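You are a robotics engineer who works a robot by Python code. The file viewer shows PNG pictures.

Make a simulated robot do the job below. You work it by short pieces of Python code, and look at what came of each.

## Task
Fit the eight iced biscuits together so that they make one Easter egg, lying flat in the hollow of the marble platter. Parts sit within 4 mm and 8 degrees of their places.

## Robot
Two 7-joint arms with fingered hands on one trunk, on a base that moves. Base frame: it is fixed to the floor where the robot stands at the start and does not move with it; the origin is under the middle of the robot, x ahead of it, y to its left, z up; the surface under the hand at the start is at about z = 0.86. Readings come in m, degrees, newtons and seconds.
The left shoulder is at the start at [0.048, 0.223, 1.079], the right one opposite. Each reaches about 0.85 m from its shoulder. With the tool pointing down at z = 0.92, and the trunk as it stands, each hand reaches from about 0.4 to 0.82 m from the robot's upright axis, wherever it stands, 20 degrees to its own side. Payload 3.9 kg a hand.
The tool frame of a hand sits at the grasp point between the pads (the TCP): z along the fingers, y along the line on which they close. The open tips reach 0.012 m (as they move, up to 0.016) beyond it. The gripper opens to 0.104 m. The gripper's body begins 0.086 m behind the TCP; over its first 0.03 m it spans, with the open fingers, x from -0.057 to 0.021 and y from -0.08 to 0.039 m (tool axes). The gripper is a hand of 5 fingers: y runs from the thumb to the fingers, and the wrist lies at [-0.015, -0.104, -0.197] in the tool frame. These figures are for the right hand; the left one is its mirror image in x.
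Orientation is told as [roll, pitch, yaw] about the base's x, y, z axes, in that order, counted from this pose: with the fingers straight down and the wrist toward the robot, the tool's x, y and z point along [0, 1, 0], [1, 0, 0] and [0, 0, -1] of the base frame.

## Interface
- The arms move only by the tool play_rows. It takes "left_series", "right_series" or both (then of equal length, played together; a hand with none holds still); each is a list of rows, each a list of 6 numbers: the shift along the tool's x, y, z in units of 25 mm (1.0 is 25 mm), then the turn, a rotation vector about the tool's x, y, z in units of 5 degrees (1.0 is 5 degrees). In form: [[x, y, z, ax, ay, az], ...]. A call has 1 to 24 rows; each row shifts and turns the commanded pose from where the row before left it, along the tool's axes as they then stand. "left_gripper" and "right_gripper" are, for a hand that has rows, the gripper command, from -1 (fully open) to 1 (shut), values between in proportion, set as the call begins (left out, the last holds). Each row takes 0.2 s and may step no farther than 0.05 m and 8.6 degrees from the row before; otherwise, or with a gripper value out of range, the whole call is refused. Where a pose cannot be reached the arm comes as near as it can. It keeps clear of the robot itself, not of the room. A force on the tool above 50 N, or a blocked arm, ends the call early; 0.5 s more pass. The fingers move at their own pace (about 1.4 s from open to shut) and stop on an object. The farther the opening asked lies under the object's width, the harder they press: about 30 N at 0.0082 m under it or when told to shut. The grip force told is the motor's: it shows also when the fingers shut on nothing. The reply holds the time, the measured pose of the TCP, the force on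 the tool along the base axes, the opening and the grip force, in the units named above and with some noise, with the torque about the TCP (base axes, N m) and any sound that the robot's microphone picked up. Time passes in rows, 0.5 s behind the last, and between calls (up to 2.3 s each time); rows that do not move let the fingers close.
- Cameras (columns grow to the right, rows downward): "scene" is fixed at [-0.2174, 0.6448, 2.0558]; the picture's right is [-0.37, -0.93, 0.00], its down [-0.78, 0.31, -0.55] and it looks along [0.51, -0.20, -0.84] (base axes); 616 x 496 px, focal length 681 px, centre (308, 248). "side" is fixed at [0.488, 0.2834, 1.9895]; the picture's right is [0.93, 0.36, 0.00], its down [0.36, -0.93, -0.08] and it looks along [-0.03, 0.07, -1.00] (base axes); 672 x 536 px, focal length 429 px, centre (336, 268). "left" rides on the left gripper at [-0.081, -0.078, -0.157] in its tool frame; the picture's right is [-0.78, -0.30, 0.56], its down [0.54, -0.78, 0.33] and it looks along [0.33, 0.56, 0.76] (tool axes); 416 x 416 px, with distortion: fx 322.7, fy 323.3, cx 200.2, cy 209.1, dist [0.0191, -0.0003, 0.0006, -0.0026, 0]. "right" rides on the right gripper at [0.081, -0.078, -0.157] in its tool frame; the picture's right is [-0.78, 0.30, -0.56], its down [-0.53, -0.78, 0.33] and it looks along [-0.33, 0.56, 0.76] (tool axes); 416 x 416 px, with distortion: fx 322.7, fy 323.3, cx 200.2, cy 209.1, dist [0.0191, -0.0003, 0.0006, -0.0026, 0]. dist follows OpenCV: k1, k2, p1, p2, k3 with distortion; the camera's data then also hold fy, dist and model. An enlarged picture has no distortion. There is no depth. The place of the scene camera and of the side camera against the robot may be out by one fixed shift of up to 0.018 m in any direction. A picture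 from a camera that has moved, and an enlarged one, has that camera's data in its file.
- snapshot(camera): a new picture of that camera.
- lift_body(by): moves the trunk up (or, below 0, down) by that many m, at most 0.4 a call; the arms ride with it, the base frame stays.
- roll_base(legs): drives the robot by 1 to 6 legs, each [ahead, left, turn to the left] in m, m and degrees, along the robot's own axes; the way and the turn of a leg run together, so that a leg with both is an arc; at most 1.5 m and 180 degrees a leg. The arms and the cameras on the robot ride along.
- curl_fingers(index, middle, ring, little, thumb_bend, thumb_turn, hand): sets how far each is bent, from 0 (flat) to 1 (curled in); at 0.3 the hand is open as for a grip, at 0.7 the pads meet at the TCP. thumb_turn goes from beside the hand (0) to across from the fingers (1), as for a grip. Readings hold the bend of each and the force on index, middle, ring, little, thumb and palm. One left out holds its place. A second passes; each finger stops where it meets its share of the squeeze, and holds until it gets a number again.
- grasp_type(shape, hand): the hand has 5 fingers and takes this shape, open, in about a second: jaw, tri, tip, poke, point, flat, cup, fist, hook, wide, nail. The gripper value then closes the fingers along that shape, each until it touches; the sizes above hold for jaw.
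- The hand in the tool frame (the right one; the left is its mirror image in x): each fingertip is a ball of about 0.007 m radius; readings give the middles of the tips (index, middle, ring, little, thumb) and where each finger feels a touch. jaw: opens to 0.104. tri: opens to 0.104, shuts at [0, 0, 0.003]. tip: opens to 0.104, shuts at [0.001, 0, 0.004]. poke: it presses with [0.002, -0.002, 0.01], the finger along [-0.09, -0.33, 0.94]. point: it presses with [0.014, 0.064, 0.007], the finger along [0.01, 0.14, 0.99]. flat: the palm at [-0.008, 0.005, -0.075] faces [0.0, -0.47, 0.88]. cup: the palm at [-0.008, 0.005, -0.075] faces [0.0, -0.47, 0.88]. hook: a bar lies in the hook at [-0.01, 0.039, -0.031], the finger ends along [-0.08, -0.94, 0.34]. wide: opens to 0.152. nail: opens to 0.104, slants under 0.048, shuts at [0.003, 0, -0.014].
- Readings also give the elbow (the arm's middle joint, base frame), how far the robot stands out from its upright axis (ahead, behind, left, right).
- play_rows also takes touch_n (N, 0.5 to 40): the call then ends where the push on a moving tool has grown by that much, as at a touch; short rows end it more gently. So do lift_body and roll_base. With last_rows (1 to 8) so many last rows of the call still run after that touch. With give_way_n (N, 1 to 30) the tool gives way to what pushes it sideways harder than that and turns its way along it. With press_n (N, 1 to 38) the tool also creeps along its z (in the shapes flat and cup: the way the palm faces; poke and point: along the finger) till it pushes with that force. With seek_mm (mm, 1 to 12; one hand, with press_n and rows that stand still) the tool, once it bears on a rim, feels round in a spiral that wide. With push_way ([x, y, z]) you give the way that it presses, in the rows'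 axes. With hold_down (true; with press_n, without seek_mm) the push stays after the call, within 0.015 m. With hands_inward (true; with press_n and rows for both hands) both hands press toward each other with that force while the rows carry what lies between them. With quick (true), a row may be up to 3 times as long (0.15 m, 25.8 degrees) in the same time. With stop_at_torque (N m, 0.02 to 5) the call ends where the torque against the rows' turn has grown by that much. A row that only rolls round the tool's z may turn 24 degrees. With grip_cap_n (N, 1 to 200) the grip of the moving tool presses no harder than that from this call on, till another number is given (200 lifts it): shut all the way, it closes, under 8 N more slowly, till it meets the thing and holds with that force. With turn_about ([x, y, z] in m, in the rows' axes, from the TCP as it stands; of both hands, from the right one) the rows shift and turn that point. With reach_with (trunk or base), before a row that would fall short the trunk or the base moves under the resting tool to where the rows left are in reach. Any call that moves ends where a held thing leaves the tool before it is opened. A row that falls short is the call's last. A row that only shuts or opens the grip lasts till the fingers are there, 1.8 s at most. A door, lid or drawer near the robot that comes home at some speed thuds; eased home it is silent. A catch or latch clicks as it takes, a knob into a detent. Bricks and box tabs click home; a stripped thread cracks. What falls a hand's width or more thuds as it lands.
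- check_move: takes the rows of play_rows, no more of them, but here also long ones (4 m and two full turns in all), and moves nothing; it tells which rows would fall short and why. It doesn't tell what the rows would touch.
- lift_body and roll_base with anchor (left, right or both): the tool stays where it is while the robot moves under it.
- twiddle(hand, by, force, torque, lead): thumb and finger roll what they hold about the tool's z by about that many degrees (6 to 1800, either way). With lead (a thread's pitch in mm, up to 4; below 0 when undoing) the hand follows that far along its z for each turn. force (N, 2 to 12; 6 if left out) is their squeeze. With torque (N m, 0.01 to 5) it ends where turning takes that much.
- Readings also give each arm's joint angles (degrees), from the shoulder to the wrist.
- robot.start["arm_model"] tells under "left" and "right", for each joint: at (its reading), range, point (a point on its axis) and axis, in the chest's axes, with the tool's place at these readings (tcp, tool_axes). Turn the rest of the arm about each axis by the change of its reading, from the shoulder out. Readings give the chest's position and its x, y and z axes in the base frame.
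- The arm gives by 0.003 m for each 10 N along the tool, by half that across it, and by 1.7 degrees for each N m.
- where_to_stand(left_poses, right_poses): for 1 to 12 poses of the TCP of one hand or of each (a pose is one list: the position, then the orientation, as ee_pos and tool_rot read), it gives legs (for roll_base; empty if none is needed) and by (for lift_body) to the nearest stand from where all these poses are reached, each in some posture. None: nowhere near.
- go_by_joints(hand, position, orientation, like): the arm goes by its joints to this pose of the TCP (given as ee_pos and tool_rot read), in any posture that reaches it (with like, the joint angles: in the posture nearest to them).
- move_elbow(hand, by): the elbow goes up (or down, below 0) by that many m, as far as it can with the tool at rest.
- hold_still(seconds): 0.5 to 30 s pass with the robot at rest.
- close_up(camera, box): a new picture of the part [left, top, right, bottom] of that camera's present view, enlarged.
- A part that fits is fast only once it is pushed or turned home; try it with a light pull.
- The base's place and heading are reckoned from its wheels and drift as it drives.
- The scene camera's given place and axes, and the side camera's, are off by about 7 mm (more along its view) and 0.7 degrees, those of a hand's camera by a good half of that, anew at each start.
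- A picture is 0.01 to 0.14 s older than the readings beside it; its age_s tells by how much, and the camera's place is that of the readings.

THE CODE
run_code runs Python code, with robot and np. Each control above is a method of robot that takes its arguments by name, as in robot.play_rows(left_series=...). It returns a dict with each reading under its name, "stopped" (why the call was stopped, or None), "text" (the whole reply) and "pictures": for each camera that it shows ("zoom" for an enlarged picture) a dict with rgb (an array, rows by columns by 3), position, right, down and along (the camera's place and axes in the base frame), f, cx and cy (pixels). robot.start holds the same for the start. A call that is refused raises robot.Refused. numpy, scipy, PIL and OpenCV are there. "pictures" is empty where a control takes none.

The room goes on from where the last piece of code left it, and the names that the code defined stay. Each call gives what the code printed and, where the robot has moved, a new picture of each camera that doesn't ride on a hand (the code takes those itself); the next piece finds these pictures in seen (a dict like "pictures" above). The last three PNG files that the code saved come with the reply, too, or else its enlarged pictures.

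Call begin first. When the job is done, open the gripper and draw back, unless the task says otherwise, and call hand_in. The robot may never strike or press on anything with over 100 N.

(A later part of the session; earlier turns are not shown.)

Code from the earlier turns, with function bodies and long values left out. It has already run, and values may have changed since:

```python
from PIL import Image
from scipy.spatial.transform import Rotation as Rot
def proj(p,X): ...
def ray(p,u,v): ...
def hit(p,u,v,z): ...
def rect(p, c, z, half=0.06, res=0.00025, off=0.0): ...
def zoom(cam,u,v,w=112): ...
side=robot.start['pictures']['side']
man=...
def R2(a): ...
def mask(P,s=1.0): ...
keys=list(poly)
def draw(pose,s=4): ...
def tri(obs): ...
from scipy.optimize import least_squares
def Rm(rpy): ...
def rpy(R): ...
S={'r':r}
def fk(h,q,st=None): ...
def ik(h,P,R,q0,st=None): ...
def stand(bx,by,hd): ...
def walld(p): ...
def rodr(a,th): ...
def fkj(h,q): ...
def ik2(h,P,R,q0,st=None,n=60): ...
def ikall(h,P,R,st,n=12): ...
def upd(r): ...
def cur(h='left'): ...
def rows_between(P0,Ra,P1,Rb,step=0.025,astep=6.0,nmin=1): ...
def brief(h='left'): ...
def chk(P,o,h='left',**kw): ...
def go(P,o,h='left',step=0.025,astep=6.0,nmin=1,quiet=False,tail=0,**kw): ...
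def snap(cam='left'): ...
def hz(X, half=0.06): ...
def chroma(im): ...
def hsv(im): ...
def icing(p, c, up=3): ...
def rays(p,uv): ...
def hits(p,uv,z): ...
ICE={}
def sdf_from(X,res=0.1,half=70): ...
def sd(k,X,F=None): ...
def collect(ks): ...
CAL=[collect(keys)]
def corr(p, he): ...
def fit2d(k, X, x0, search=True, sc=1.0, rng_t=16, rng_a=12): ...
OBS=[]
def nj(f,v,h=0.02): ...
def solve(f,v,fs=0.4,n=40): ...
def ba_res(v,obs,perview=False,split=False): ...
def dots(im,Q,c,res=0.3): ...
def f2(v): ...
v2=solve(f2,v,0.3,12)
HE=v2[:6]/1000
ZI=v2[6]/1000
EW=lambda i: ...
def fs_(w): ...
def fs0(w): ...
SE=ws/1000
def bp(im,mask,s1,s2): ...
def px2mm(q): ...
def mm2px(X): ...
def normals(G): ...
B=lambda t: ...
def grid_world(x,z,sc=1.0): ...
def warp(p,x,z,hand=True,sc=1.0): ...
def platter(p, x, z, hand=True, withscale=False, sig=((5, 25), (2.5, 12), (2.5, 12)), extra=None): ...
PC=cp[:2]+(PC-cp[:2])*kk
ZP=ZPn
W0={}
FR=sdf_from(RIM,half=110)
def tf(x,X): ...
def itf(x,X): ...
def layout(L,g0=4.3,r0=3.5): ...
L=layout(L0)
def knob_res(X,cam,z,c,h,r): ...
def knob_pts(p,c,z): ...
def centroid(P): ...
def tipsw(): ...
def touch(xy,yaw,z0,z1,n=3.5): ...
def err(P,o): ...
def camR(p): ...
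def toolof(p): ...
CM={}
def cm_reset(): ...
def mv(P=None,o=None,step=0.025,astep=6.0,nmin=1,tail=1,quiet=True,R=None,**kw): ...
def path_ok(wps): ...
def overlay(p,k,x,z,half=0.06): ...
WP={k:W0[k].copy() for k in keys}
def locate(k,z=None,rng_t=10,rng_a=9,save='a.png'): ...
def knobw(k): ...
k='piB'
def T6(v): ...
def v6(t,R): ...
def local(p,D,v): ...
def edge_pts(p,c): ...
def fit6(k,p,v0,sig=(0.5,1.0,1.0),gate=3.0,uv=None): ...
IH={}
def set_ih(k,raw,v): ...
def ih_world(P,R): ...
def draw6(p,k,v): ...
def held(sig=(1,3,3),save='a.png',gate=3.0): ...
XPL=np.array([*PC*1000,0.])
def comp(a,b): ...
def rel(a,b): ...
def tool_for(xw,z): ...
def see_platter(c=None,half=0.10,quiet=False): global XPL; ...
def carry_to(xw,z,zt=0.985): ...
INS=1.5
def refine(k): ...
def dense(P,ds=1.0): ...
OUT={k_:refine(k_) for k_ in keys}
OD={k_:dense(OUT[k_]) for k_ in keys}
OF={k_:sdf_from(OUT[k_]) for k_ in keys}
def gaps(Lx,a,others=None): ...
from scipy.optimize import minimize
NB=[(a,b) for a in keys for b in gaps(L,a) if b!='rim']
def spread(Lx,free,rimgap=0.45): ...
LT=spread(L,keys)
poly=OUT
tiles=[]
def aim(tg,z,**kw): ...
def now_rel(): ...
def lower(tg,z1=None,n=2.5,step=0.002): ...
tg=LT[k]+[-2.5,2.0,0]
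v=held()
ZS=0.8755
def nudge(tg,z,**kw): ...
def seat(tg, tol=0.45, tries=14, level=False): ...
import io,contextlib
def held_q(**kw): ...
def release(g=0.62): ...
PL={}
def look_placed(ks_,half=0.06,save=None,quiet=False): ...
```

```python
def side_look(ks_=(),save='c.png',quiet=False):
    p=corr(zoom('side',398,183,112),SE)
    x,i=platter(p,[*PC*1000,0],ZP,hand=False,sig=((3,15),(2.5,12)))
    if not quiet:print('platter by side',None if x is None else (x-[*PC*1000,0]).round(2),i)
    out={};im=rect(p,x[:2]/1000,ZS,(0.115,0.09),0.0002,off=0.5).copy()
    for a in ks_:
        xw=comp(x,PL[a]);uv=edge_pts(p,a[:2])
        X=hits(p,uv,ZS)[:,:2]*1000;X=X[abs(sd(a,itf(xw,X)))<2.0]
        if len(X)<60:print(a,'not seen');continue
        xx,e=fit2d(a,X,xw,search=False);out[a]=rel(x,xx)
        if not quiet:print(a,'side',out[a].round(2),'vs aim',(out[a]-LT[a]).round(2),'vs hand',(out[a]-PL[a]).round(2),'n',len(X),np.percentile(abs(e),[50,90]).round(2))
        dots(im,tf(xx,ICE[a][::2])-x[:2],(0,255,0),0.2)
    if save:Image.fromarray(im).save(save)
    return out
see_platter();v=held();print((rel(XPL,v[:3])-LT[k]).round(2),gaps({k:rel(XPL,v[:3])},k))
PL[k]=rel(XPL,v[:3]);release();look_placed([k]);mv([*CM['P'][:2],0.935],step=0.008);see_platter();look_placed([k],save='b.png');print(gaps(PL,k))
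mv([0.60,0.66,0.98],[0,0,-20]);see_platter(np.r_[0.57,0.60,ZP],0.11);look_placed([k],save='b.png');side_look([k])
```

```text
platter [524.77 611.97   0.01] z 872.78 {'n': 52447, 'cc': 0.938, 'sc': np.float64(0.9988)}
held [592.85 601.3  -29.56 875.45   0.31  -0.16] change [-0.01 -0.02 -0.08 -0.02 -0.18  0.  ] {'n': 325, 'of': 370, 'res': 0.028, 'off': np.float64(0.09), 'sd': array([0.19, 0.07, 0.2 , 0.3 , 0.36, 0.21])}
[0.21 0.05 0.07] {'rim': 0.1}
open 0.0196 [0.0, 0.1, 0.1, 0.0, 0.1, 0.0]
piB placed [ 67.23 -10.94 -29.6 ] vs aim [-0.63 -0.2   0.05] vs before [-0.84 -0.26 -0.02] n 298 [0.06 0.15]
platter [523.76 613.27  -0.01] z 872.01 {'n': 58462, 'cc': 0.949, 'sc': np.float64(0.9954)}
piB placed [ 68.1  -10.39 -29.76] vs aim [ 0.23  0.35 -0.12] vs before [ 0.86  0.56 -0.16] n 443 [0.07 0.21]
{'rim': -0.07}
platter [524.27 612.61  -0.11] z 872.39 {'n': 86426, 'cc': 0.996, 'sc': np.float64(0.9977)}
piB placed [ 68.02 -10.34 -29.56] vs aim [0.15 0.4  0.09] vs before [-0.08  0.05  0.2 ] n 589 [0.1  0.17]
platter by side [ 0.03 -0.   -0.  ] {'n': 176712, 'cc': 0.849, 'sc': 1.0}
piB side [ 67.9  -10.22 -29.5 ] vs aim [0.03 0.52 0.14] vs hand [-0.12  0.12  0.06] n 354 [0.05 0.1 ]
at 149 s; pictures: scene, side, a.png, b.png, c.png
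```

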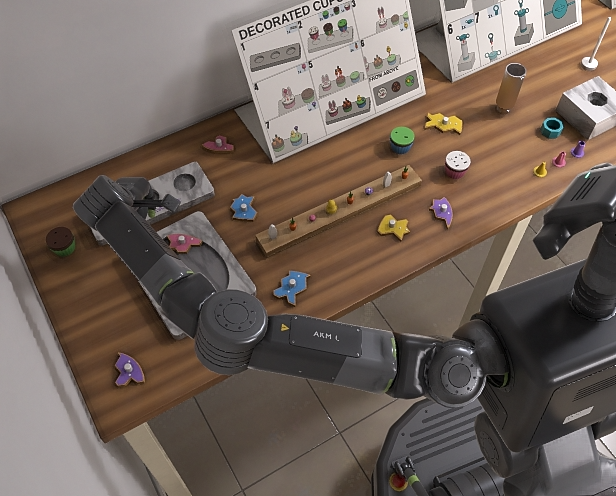

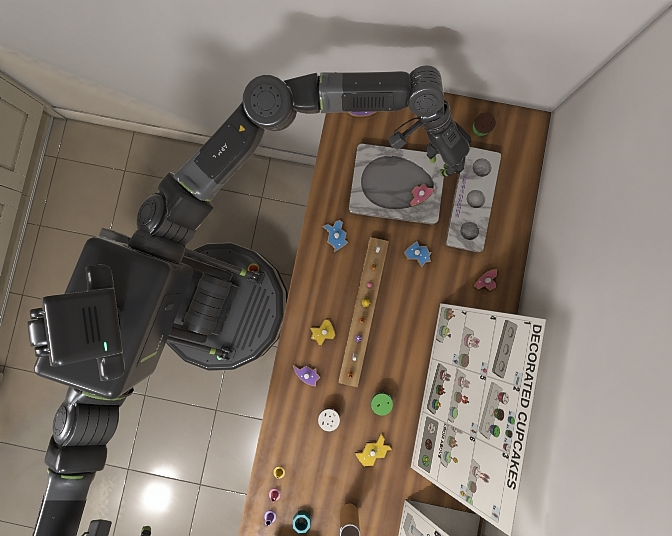

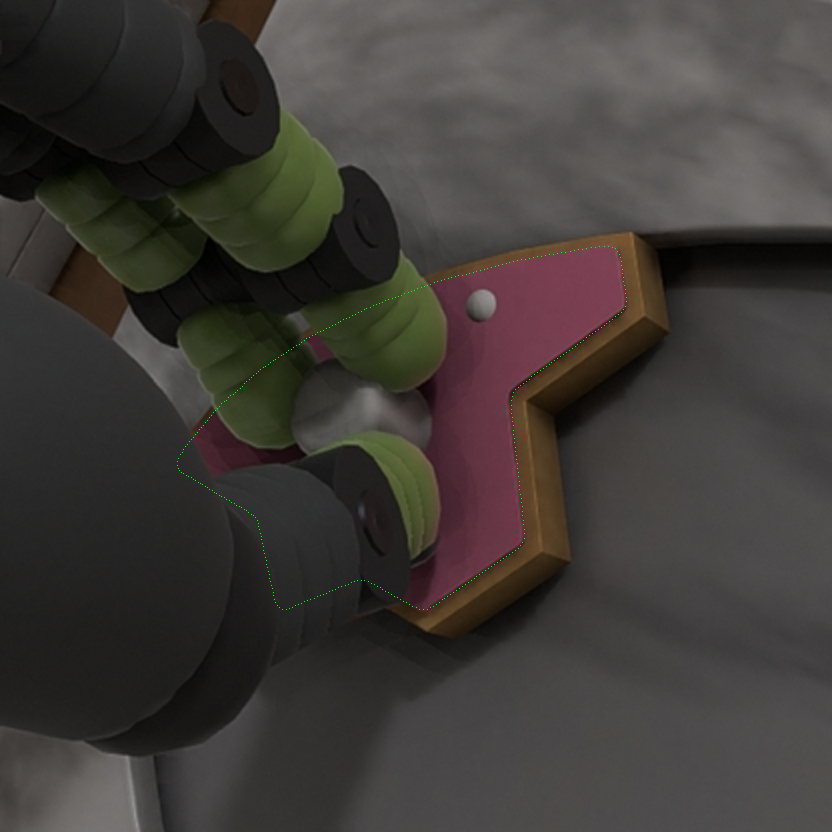

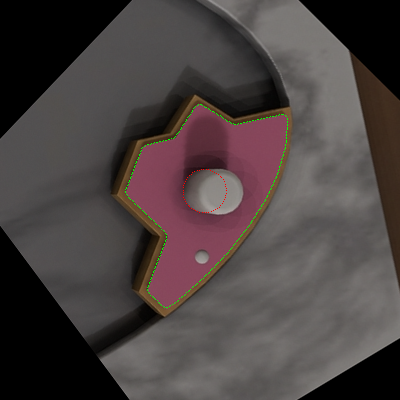

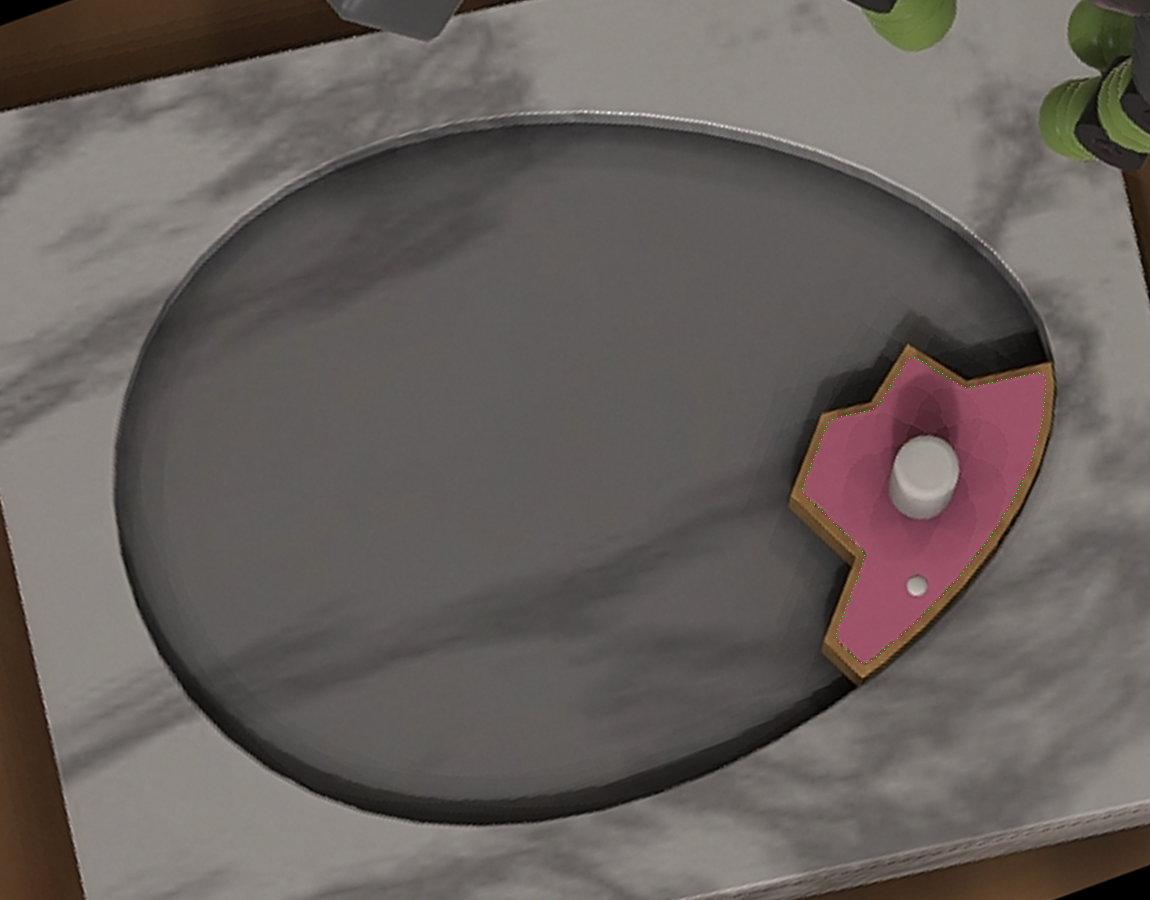

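```python
PL['piB']=np.array([67.95,-10.28,-29.53])
c2=corr(CAL[2],HE)
print('card corners',hits(c2,np.array([[240,109.],[140,103.]]),0.851).round(3))
sc_=corr(side,SE)
print('table back',hits(sc_,np.array([[552,112.],[520,300.]]),0.851).round(3),'left',hits(sc_,np.array([[334,72.]]),0.851).round(3),'front',hits(sc_,np.array([[300,240.],[268,410]]),0.851).round(3))
print('card top',tri([(sc_,546,319),(corr(CAL[2],HE),25,0)])[0].round(3),hits(sc_,np.array([[546,319.]]),1.13).round(3))
mv([0.55,0.56,1.0],[0,0,-8],left_gripper=0.45)
def roll(a,l,t=0):
    r=upd(robot.roll_base(legs=[[a,l,t]]));print('base',r['robot x, y, heading'],r['stopped']);cm_reset();brief()
roll(0.11,0)
k='piA';c=knobw(k)
print(path_ok([([0.74,0.50,0.98],[0,0,-8]),([*c,0.98],[0,0,-8]),([*c,0.883],[0,0,-8])]))
```

```text
card corners [[0.743 0.352 0.851]
 [0.924 0.385 0.851]]
table back [[0.851 0.942 0.851]
 [0.929 0.435 0.851]] left [[0.264 0.849 0.851]] front [[ 0.337  0.387  0.851]
 [ 0.413 -0.052  0.851]]
card top [0.923 0.385 1.03 ] [[0.878 0.378 1.13 ]]
base [0.1524, 0.0784, -0.1] None
pos [0.6643, 0.559, 0.9967] rot [-0.1, -0.3, -7.9] F [0.2, 0.8, -0.4] w 0.0285 gf 0.1 q [-23.4, 104.3, 39.4, 90.1, 101.4, -60.1, 1.5] elb [0.2595, 0.6169, 1.1541] stop None
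True
at 152 s; pictures: scene, side
```

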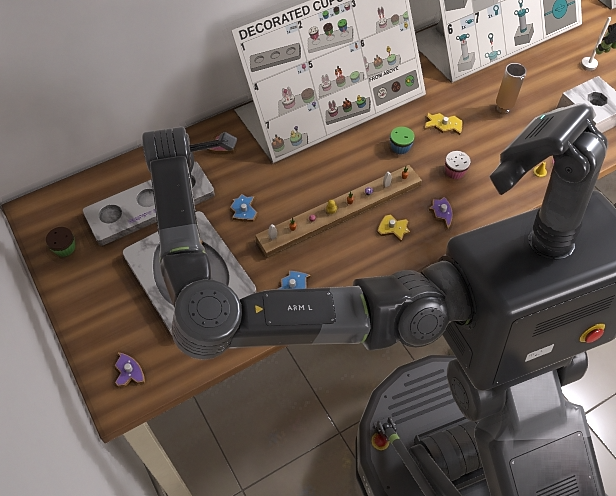

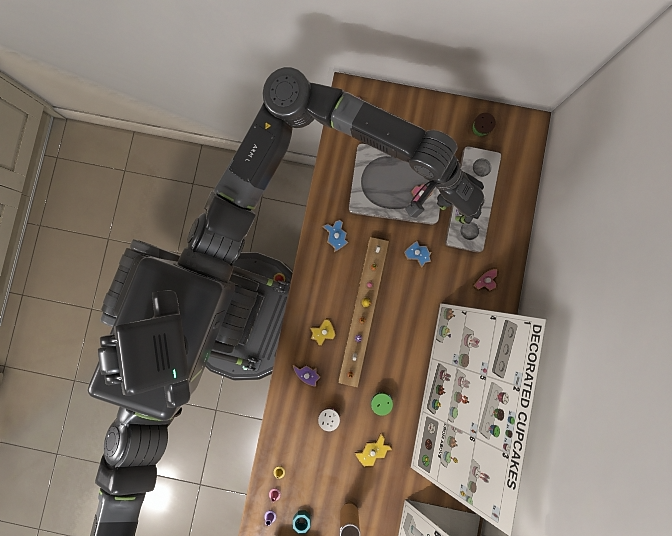

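```python
mv([0.76,0.50,0.97],[0,0,-8]);locate(k)
c=knobw(k);mv([c[0]-0.01,c[1]+0.012,0.93],[0,0,-8],step=0.012,touch_n=5,quiet=False);locate(k)
Image.fromarray(zoom('side',480,285,130)['rgb']).save('b.png')
Image.fromarray(zoom('scene',230,130,160)['rgb']).save('c.png')
```

```text
piA at [825.88 453.66   0.08] moved [-1.11  0.82  0.08] n 513 res [0.1  0.18]
pos [0.8186, 0.4655, 0.9305] rot [-0.1, 0.0, -8.0] F [-1.2, 0.6, 0.6] w 0.0285 gf 0.1 q [-54.7, 134.4, 46.1, 65.1, 116.5, -41.4, 1.9] elb [0.4172, 0.5264, 1.1791] stop None
piA at [827.37 454.45   0.03] moved [ 1.49  0.8  -0.05] n 513 res [0.1  0.19]
at 158 s; pictures: scene, side, a.png, b.png, c.png
```

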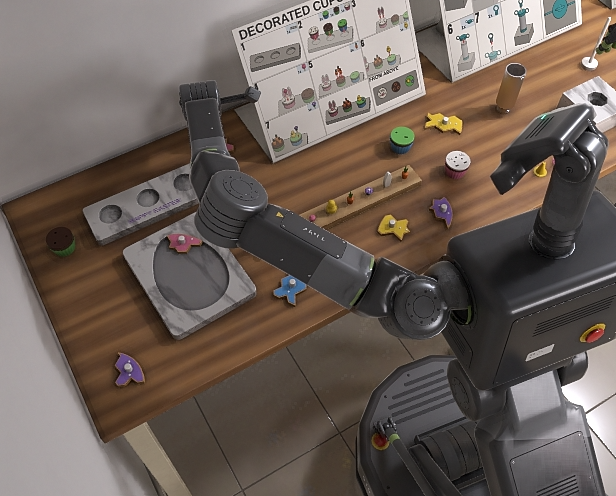

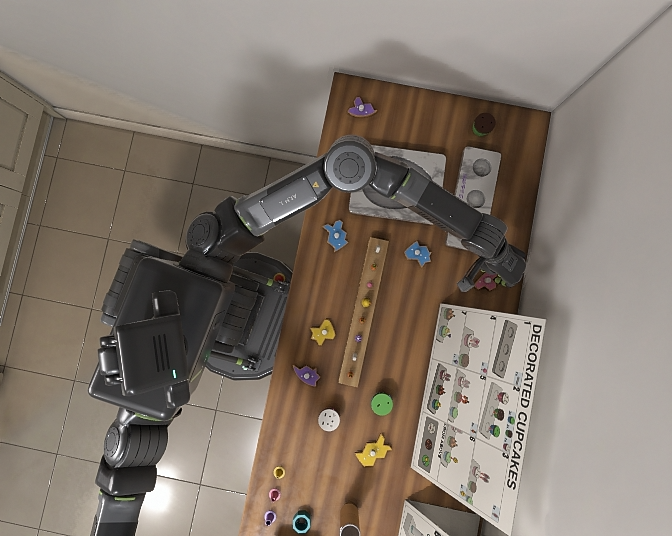

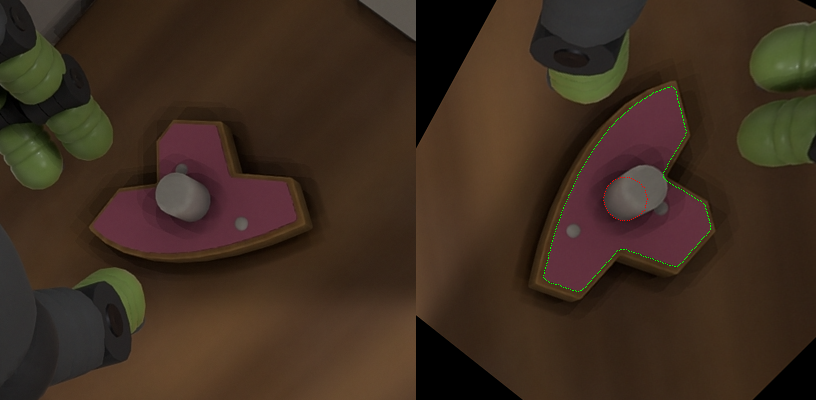

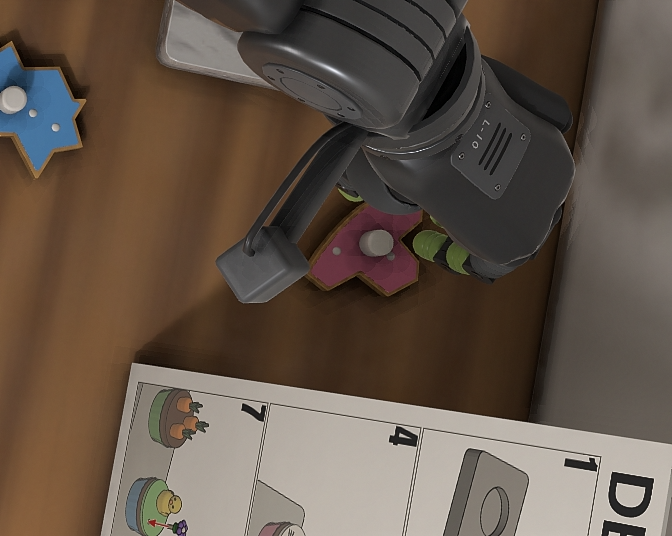

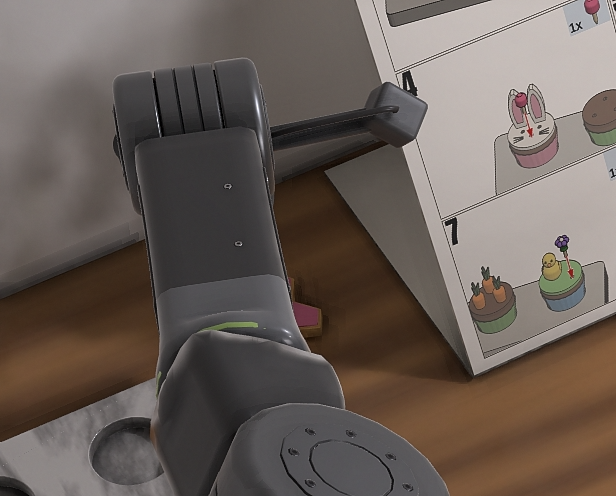

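```python
def pick(k,zice=None,lift=0.022,cap=8):
    zice=ZI if zice is None else zice
    c=knobw(k)-0.0005*CM['R'][:2,0]-0.0002*CM['R'][:2,1];zg=zice+0.024
    mv([*c,zg+0.013],step=0.012,touch_n=5)
    r=mv([*c,zg],step=0.003,touch_n=3)
    for i in range(6):
        e=(cur()[0]-[*c,zg])*1000
        if np.linalg.norm(e[:2])<1.2 and -1.5<e[2]<1.0:break
        mv([*c,zg+0.0015],step=0.003);mv([*c,zg],step=0.003,touch_n=3)
    print('at knob, err',((cur()[0]-[*c,zg])*1000).round(1),S['r']['left_finger forces'])
    if np.linalg.norm((cur()[0]-[*c,zg])*1000)>3:return None
    r=upd(robot.play_rows(left_series=[[0]*6]*6,left_gripper=1.0,grip_cap_n=cap))
    print('grip',r['left_width'],r['left_gripper_force'],r['left_finger forces'],r['left_mean force'])
    raw=hz([*c,zice],0.055);p=corr(raw,HE);X=hits(p,edge_pts(p,k[:2]),zice)[:,:2]*1000;X=X[abs(sd(k,itf(WP[k],X)))<5]
    x,e=fit2d(k,X,WP[k],rng_t=4,rng_a=9);print('shift in grip',(x-WP[k]).round(2))
    set_ih(k,raw,np.r_[x,zice*1000,0,0]);held_q(sig=(1,3,3))
    mv([*CM['P'][:2],zg+lift],step=0.005);v=held(sig=(2,4,4));print(S['r']['left_finger forces'],S['r']['stopped'])
    return v
pick(k)
```

```text
at knob, err [0.6 0.4 0.5] [0.0, 0.0, 0.0, 0.0, 0.1, 0.1]
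grip 0.0042 7.9 [4.7, 5.0, 0.0, 0.1, 7.2, 0.0] [0.11, 0.14, 0.14]
shift in grip [-0.31  0.58  0.84]
held [828.34 456.97   1.17 880.58   1.61   1.44] change [ 0.03  0.23  0.1  -0.41  0.7   0.51] {'n': 313, 'of': 339, 'res': 0.049, 'off': np.float64(0.19), 'sd': array([0.39, 0.26, 0.08, 0.82, 0.2 , 0.49])}
[4.6, 5.0, 0.0, 0.1, 7.2, 0.1] None
at 165 s; pictures: scene, side, a.png
```

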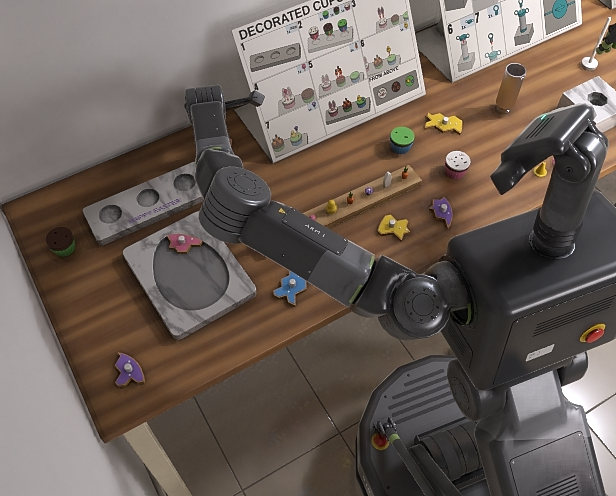

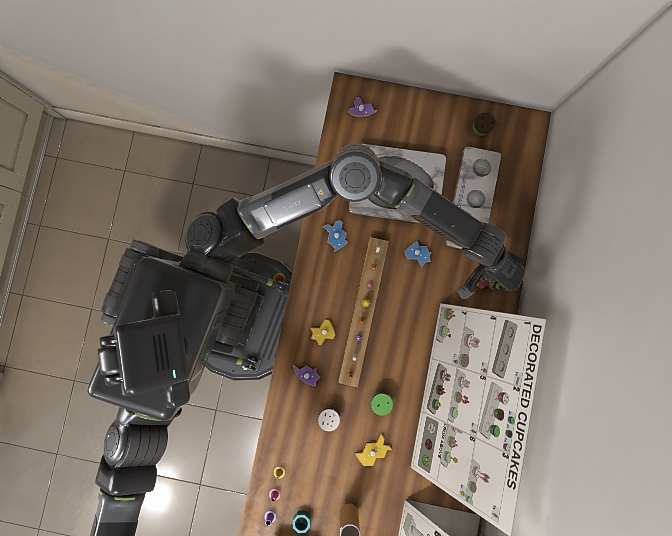

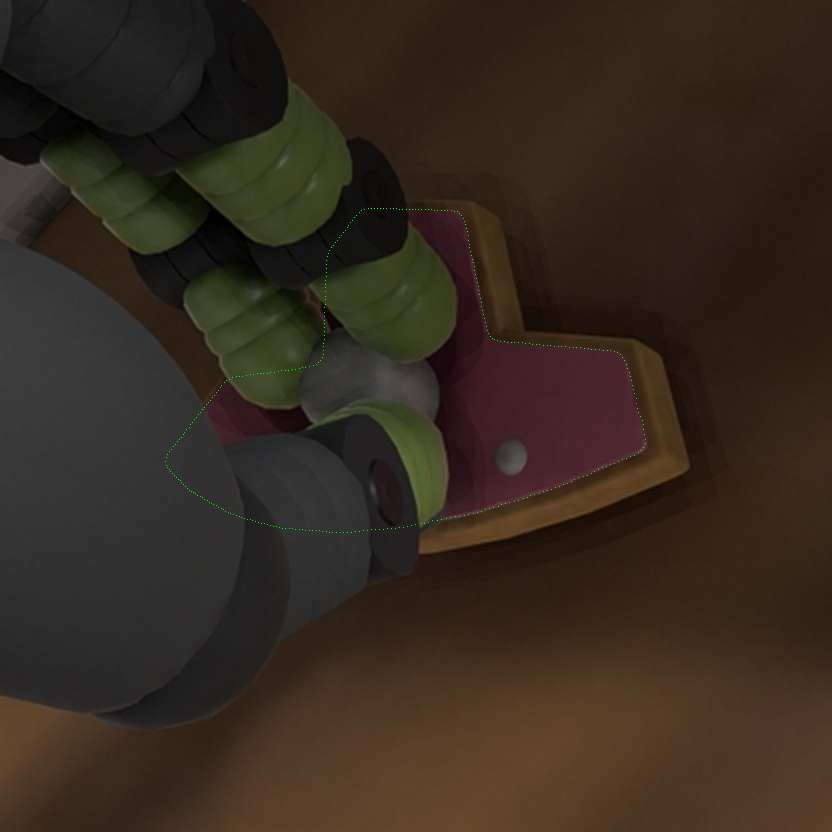

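```python
mv([*CM['P'][:2],0.96],step=0.015);mv([0.75,0.52,0.975])
tg=np.array([-5,5,-45.])
if carry_to(comp(XPL,tg),0.895,zt=0.975):
    see_platter();held();lower(tg);v=held_q();WP[k]=v[:3].copy();print(v.round(1))
    release(0.45);mv([*CM['P'][:2],0.935],step=0.008)
    c=knobw(k)
    if path_ok([([*c,0.935],[0,0,35]),([*c,0.9],[0,0,35])]):
        mv([*c,0.935],[0,0,35],quiet=False);see_platter();locate(k,z=ZS)
```

```text
pos [0.5198, 0.6163, 0.9208] rot [-1.4, -1.6, -54.4] F [-0.6, -0.8, 0.0] w 0.0037 gf 8.1 q [-28.8, 81.2, 52.4, 83.7, 116.8, -89.3, -62.9] elb [0.1897, 0.6279, 1.0423] stop None
platter [522.72 611.19   0.06] z 872.86 {'n': 91057, 'cc': 0.977, 'sc': np.float64(0.9993)}
held [518.31 619.3  -52.09 895.22   2.12  -0.57] change [ 0.73  1.46 -6.87  0.28  2.04 -0.63] {'n': 325, 'of': 383, 'res': 0.034, 'off': np.float64(0.19), 'sd': array([0.37, 0.1 , 0.08, 0.67, 0.4 , 0.23])}
lower: touch z 875.2 err [-1.19 -0.29 -0.22] F [-0.2, 0.2, -0.6]
[515.2 613.7 -41.4 874.1  -0.4   0.1]
open 0.0285 [0.1, 0.0, 0.1, 0.1, 0.0, 0.0]
pos [0.5182, 0.6107, 0.933] rot [0.1, 0.0, 34.8] F [-0.1, 0.3, 0.4] w 0.0285 gf 0.0 q [-33.7, 72.2, 63.1, 120.5, 60.6, -88.9, 44.7] elb [0.1503, 0.6201, 1.0085] stop None
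platter [523.21 611.85   0.07] z 872.76 {'n': 87105, 'cc': 0.996, 'sc': np.float64(0.9989)}
piA at [514.89 615.56 -40.77] moved [-0.31  1.91  0.61] n 493 res [0.15 0.3 ]
at 184 s; pictures: scene, side, a.png
```

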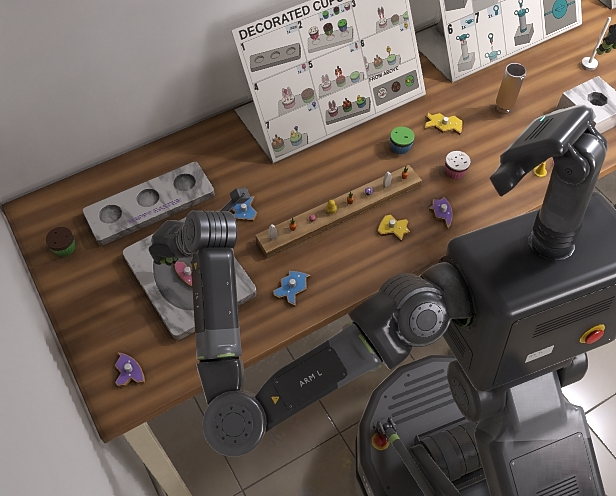

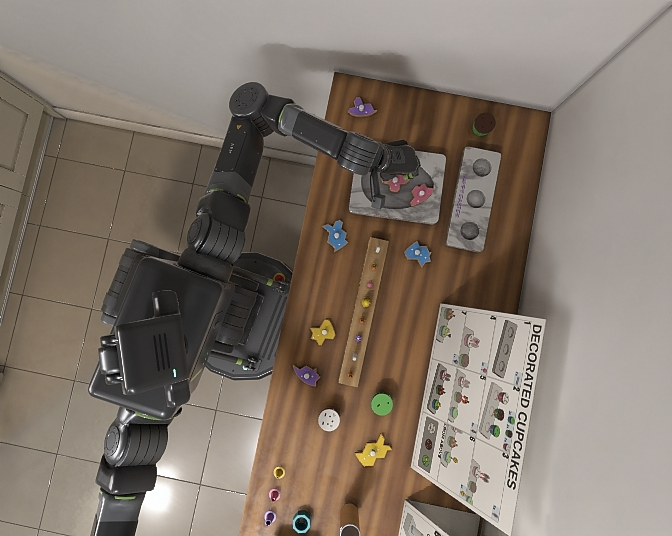

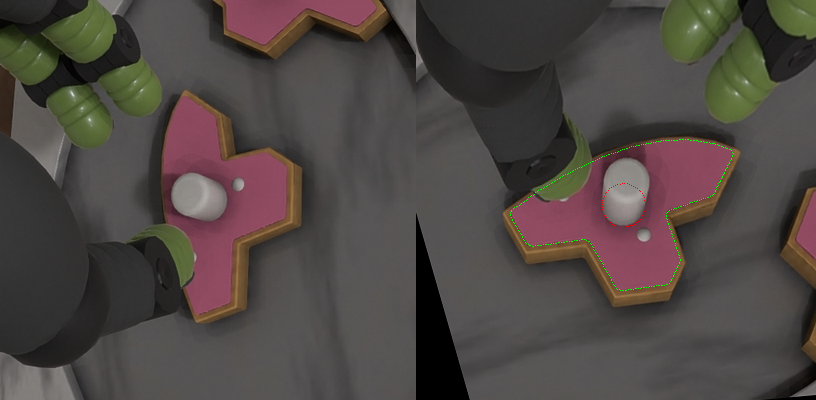

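```python
def mingap(a,x,others):
    Q={b:PL[b] for b in others};Q[a]=x
    g=[-sd(None,tf(x,OD[a]),FR).max()]
    for b in others:
        if (a,b) in NB or (b,a) in NB:g.append(min(sd(None,itf(Q[b],tf(x,OD[a])),OF[b]).min(),sd(None,itf(x,tf(Q[b],OD[b])),OF[a]).min()))
    return min(g)
def entry(a,tg,maxd=6,want=2.2):
    oth=[b for b in PL if b!=a];best=None
    for dx in np.arange(-maxd,maxd+.1,0.5):
        for dy in np.arange(-maxd,maxd+.1,0.5):
            if np.hypot(dx,dy)>maxd:continue
            x=tg+[dx,dy,0];s=min(mingap(a,x,oth),want)-0.06*np.hypot(dx,dy)
            if best is None or s>best[0]:best=(s,x)
    x0=best[1]
    f=lambda x:-(min(mingap(a,x,oth),want)-0.06*np.hypot(*(x-tg)[:2])-0.06*abs(x[2]-tg[2]))
    x=minimize(f,x0,method='Nelder-Mead',options=dict(initial_simplex=np.vstack([x0,x0+np.diag([.5,.5,1.])]),xatol=.03,fatol=.01)).x
    print('entry',(x-tg).round(2),'gap',round(mingap(a,x,oth),2),'on the way',[round(mingap(a,x+(tg-x)*s,oth),2) for s in (.33,.66,1)])
    return x
def measure(quiet=False,nb=True):
    k=IH['k'];v=held_q(sig=(1,3,3));see_platter(quiet=True);x=rel(XPL,v[:3]);dz=(S['zp']-ZP)*1000
    if not quiet:print('  held vs aim',(x-LT[k]).round(2),'z %.1f'%(v[3]-dz),'tilt',v[4:].round(1),gaps({**PL,k:x},k),'F',S['r']['left_ft_force'])
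    return x,v[3]-dz,v
pick(k,ZS,cap=12)
LT=spread({**LT,**PL},[a for a in keys if a not in PL]);print((LT[k]-L[k]).round(2),gaps(LT,k))
en=entry(k,LT[k])
carry_to(comp(XPL,en),0.893,zt=0.935);measure()
aim(en,0.8875,step=0.004);measure();print((en-LT[k]).round(2))
```

```text
at knob, err [-0.4 -0.   0.9] [0.0, 0.1, 0.0, 0.0, 0.1, 0.1]
grip 0.0043 8.2 [4.3, 5.1, 0.0, 0.1, 7.7, 0.0] [-0.05, -0.04, 0.34]
shift in grip [-0.32 -0.33  0.57]
held [516.02 617.14 -40.06 895.55  -0.51   2.07] change [-0.17 -0.15 -0.39 -0.04 -0.77  1.  ] {'n': 387, 'of': 513, 'res': 0.041, 'off': np.float64(0.35), 'sd': array([0.04, 0.19, 0.11, 0.29, 0.23, 0.2 ])}
[4.1, 4.8, 0.0, 0.1, 7.5, 0.1] None
[0.24 0.82 0.08] {'rim': 0.31, 'blA': 1.48, 'blB': 1.06, 'piB': 1.3}
entry [-2.14  0.27  2.37] gap 1.26 on the way [np.float32(0.98), np.float32(0.65), np.float32(0.31)]
pos [0.5784, 0.6461, 0.9189] rot [-0.3, -2.2, -15.2] F [-0.4, 1.0, -0.3] w 0.0031 gf 9.0 q [-30.0, 80.8, 52.9, 89.0, 98.3, -68.8, -24.7] elb [0.1866, 0.63, 1.0389] stop None
  held vs aim [-1.81 -0.89  1.73] z 892.9 tilt [ 0.3 -0.5] {'rim': 1.47, 'piB': 0.23} F [-0.4, 1.0, -0.3]
  held vs aim [-2.42  0.47  2.15] z 886.9 tilt [0.4 0.1] {'rim': 1.16, 'piB': 1.22} F [0.7, -0.4, -1.0]
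[-2.14  0.27  2.37]
at 197 s; pictures: scene, side, a.png
```

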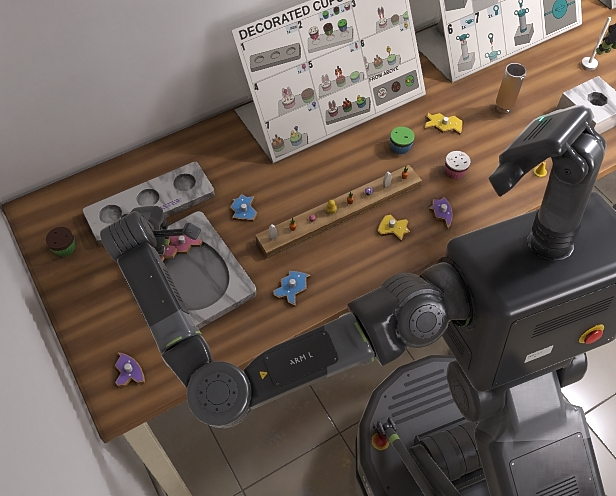

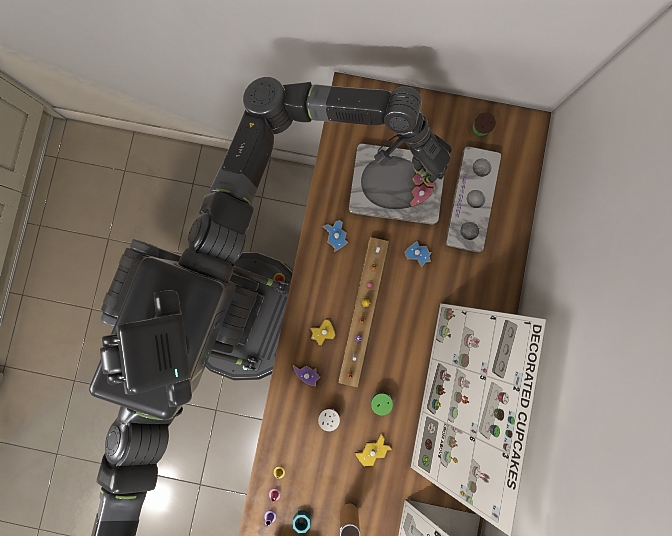

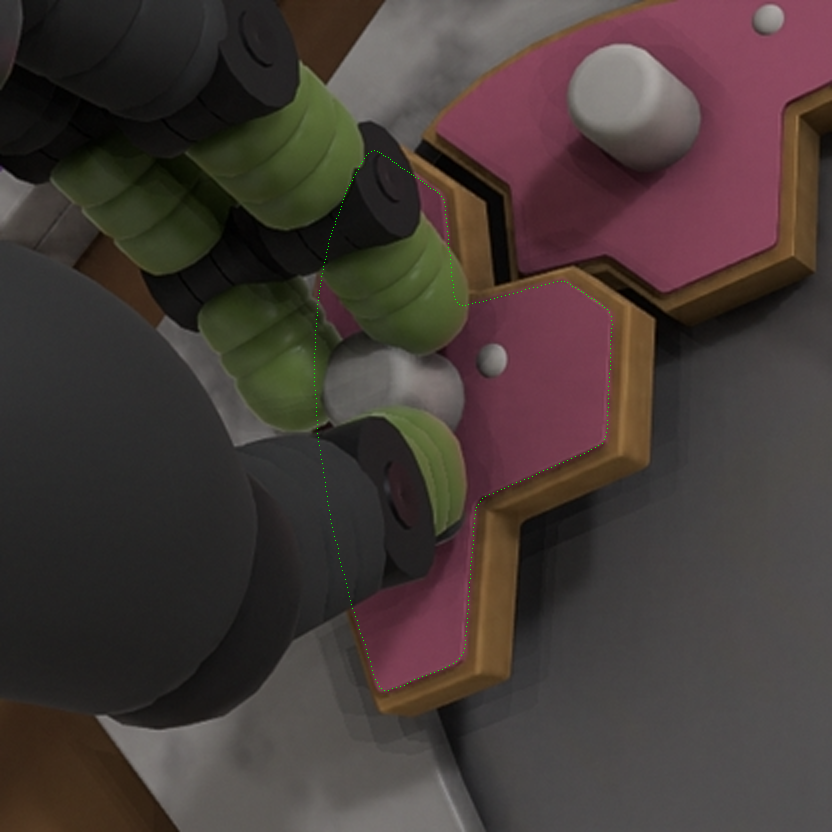

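```python
def insert(en,tries=6):
    for i in range(tries):
        lower(en,step=0.002)
        x,z,v=measure()
        if z<ZS*1000+1.3 and np.linalg.norm(v[4:])<2.2:return True
        aim(en,(z+2.5)/1000,step=0.003);x,z,v=measure()
    return False
def seat(tg,tol=0.55,tries=12):
    k=IH['k']
    for i in range(tries):
        P,R=tool_for(comp(XPL,tg),ZS+0.0003+S['zp']-ZP)
        ang=np.degrees(np.linalg.norm(Rot.from_matrix(R@cur()[1].T).as_rotvec()))
        d=P-CM['P']
        if np.linalg.norm(d)<0.0007: P[2]=CM['P'][2]+0.0007*(1 if d[2]>=0 else -1)
        mv(P,R=R if ang>0.45 else None,step=0.002,astep=1,tail=1,touch_n=6)
        x,z,v=measure();e=x-tg
        if np.linalg.norm(e[:2])<tol and abs(e[2])<0.7 and z<ZS*1000+1.0:return True
    return False
def finish(k,g=0.62):
    PL[k]=now_rel()[0];release(g);mv([*CM['P'][:2],0.912],step=0.004,touch_n=3);mv([*CM['P'][:2],0.94],step=0.01)
    see_platter();look_placed([a for a in PL],save='b.png')
if insert(en):
    if seat(LT[k]):finish(k)
```

```text
lower: no touch z 874.7 err [ 0.48  0.04 -0.2 ] F [-0.9, 1.0, 1.7]
  held vs aim [-1.29  1.06  2.62] z 873.7 tilt [1.2 0.1] {'rim': 0.04, 'piB': 2.13} F [-0.9, 1.0, 1.7]
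  held vs aim [ 0.97 -0.87 -0.59] z 876.7 tilt [-1.7 -0.1] {'rim': -0.3, 'piB': 0.06} F [0.3, -0.4, -0.1]
  held vs aim [-0.3  -1.03 -0.13] z 875.9 tilt [-0.1 -0.2] {'rim': 0.84, 'piB': 0.2} F [0.0, -0.3, -0.3]
  held vs aim [-0.12 -0.41 -1.85] z 877.2 tilt [0.9 0.4] {'rim': 0.25, 'piB': -0.04} F [-0.5, 0.0, -0.4]
  held vs aim [-0.45 -1.31 -0.02] z 874.9 tilt [0.3 0. ] {'rim': 0.98, 'piB': -0.09} F [-0.2, 0.5, 0.6]
  held vs aim [-0.16  0.23 -0.05] z 875.8 tilt [0.1 0.2] {'rim': 0.21, 'piB': 1.4} F [0.5, 0.3, -1.2]
open 0.0195 [0.0, 0.0, 0.1, 0.0, 0.0, 0.1]
platter [523.56 611.99   0.13] z 873.76 {'n': 62372, 'cc': 0.995, 'sc': np.float64(1.0034)}
piB placed [ 66.95 -12.12 -30.53] vs aim [-1.   -1.84 -1.  ] vs before [-1.   -1.84 -1.  ] n 509 [0.12 0.2 ]
piA placed [ 58.18  38.31 -95.1 ] vs aim [-1.42 -0.62 -2.87] vs before [-1.93 -1.39 -2.78] n 280 [0.13 0.25]
at 208 s; pictures: scene, side, a.png, b.png
```

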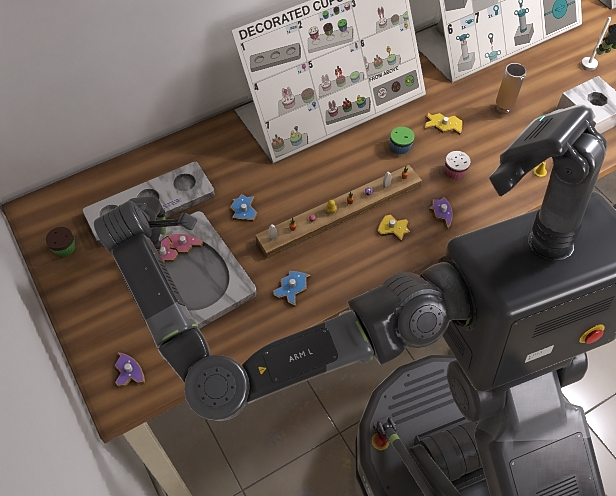

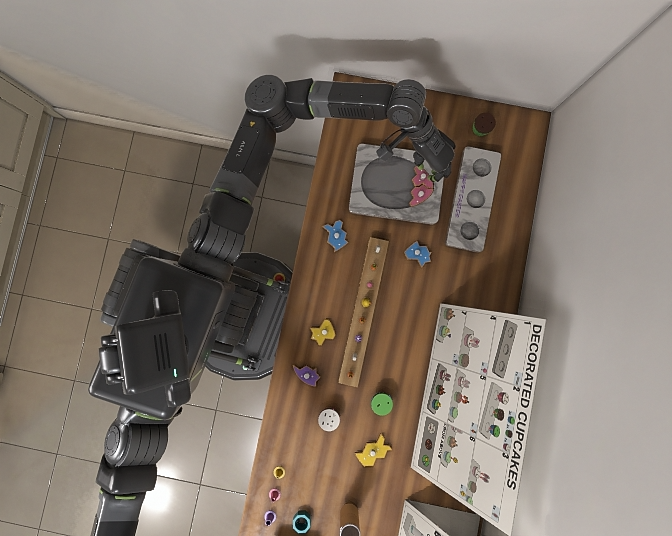

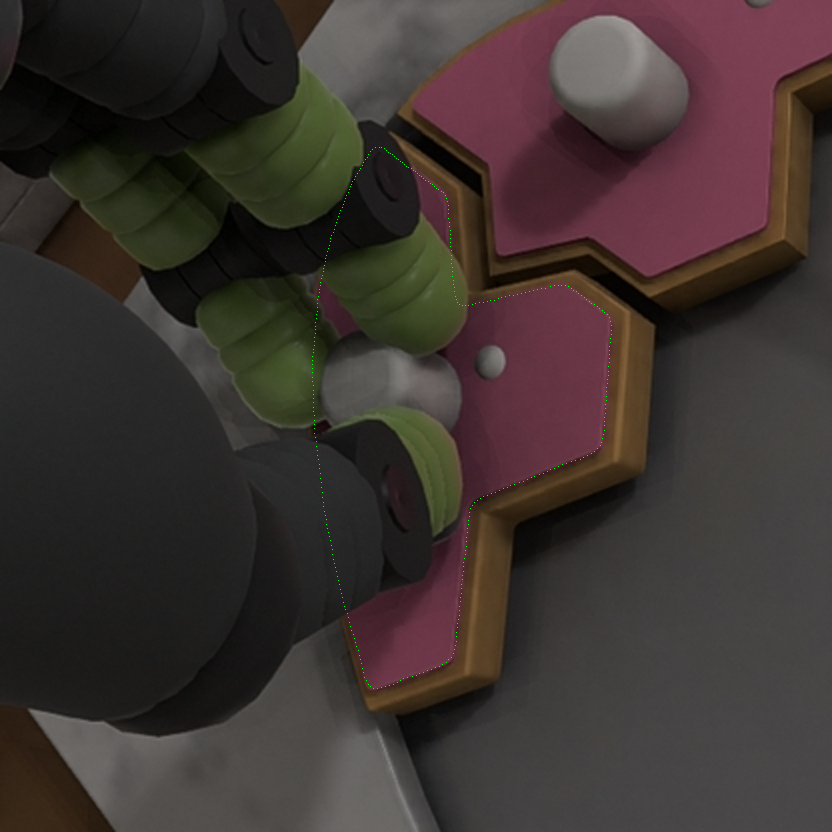

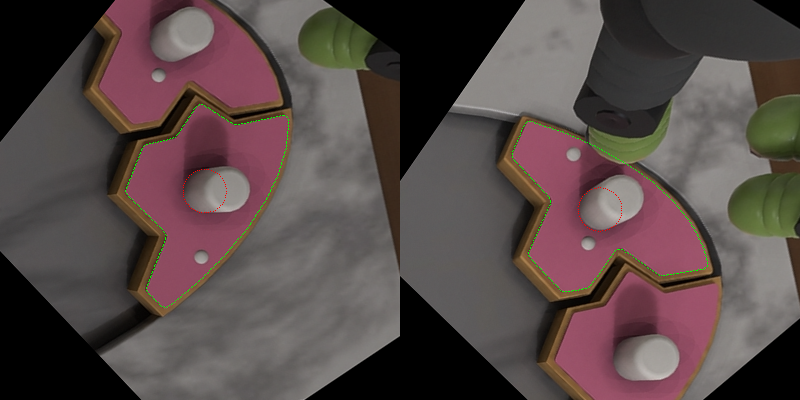

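```python
def grab(k,cap=8):
    # take a biscuit that lies in the hollow, without lifting it
    WP[k]=comp(XPL,PL[k]);zice=ZS+S['zp']-ZP
    c=knobw(k)-0.0005*CM['R'][:2,0]-0.0002*CM['R'][:2,1];zg=ZS+0.024
    mv([*c,zg+0.016],step=0.012,touch_n=4);mv([*c,zg],step=0.003,touch_n=3)
    for i in range(6):
        e=(cur()[0]-[*c,zg])*1000
        if np.linalg.norm(e[:2])<1.0 and -1.5<e[2]<1.0:break
        mv([*c,zg+0.0015],step=0.003);mv([*c,zg],step=0.003,touch_n=3)
    e=(cur()[0]-[*c,zg])*1000;print('at knob, err',e.round(1))
    if np.linalg.norm(e)>3:return False
    r=upd(robot.play_rows(left_series=[[0]*6]*6,left_gripper=1.0,grip_cap_n=cap))
    raw=hz([*c,zice],0.055);p=corr(raw,HE);X=hits(p,edge_pts(p,k[:2]),zice)[:,:2]*1000;X=X[abs(sd(k,itf(WP[k],X)))<2.5]
    x,e=fit2d(k,X,WP[k],search=False);print('grip',r['left_width'],r['left_finger forces'],'shift',(x-WP[k]).round(2))
    set_ih(k,raw,np.r_[x,zice*1000,0,0]);measure();return True
def fz(n=3):
    r=upd(robot.play_rows(left_series=[[0]*6]*n));return np.array(r['left_mean force'])
def seat(tg,tol=0.55,tries=12,dz=-0.0007,atol=0.7):
    k=IH['k']
    for i in range(tries):
        P,R=tool_for(comp(XPL,tg),ZS+dz+S['zp']-ZP)
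        ang=np.degrees(np.linalg.norm(Rot.from_matrix(R@cur()[1].T).as_rotvec()))
        d=P-CM['P']
        if np.linalg.norm(d)<0.0007: P[2]=CM['P'][2]+0.0007*(1 if d[2]>=0 else -1)
        mv(P,R=R if ang>0.45 else None,step=0.002,astep=1,tail=1,touch_n=7)
        F=fz();x,z,v=measure(quiet=True);e=x-tg
        print(i,'err',e.round(2),'z %.1f'%z,'tilt',v[4:].round(1),'F',F.round(1))
        if np.linalg.norm(e[:2])<tol and abs(e[2])<atol and z<ZS*1000+1.0 and F[2]>0.6:return True
    return False
def finish(k,g=0.62,soft=True):
    x0=now_rel()[0]
    if soft:
        r=upd(robot.play_rows(left_series=[[0]*6]*4,left_gripper=1.0,grip_cap_n=2));x,z,v=measure(quiet=True);print('soft',r['left_gripper_force'],r['left_mean force'],(x-x0).round(2))
    PL[k]=x0;release(g);see_platter(quiet=True);look_placed([k])
    mv([*CM['P'][:2],0.915],step=0.004,touch_n=3);mv([*CM['P'][:2],0.94],step=0.01)
    see_platter();look_placed([a for a in PL],save='b.png')
mv(o=[0,0,-15])
if grab('piA'):
    if seat(LT['piA']):finish('piA')
```

```text
at knob, err [ 0.1 -0.2  0.6]
grip 0.0026 [3.3, 3.7, 0.0, 0.1, 6.7, 0.0] shift [-0.15  0.45  2.12]
  held vs aim [ 0.88  0.03 -0.39] z 873.9 tilt [1.  0.2] {'rim': -0.43, 'piB': 1.4} F [-0.6, 0.9, -0.6]
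0 err [-1.97  1.13 -1.11] z 875.3 tilt [1.5 1.4] F [ 0.1  0.1 -0.1]
1 err [-0.44  0.94  0.16] z 873.8 tilt [ 1.2 -0.1] F [0.3 0.7 2. ]
2 err [ 0.28 -0.69 -0.61] z 873.6 tilt [ 1.  -0.2] F [ 0.3 -0.   0.8]
3 err [-1.27 -0.05 -0.58] z 874.2 tilt [-0.4  0.8] F [ 0.3 -0.2  0.5]
4 err [-0.56 -0.58  0.3 ] z 874.2 tilt [-0.6  0.5] F [0.5 0.2 0.4]
5 err [0.26 0.19 0.1 ] z 874.2 tilt [-0.4  0.3] F [-0.1 -0.5  0.5]
6 err [-0.17  0.36 -0.66] z 873.9 tilt [ 1.2 -0.2] F [0.6 0.3 2. ]
soft 2.1 [0.6, 0.15, 2.19] [1.22 0.93 0.01]
open 0.0193 [0.1, 0.0, 0.0, 0.0, 0.1, 0.0]
piA placed [ 57.58  38.87 -93.13] vs aim [-2.03 -0.07 -0.89] vs before [-0.39  0.55 -0.34] n 259 [0.07 0.19]
platter [523.29 612.64   0.17] z 872.73 {'n': 61589, 'cc': 0.993, 'sc': np.float64(0.9988)}
piB placed [ 66.9  -12.17 -30.54] vs aim [-1.05 -1.89 -1.01] vs before [-0.05 -0.05 -0.01] n 569 [0.12 0.19]
piA placed [ 57.57  38.99 -92.93] vs aim [-2.04  0.06 -0.69] vs before [-0.01  0.13  0.2 ] n 510 [0.13 0.26]
at 231 s; pictures: scene, side, a.png, b.png
```

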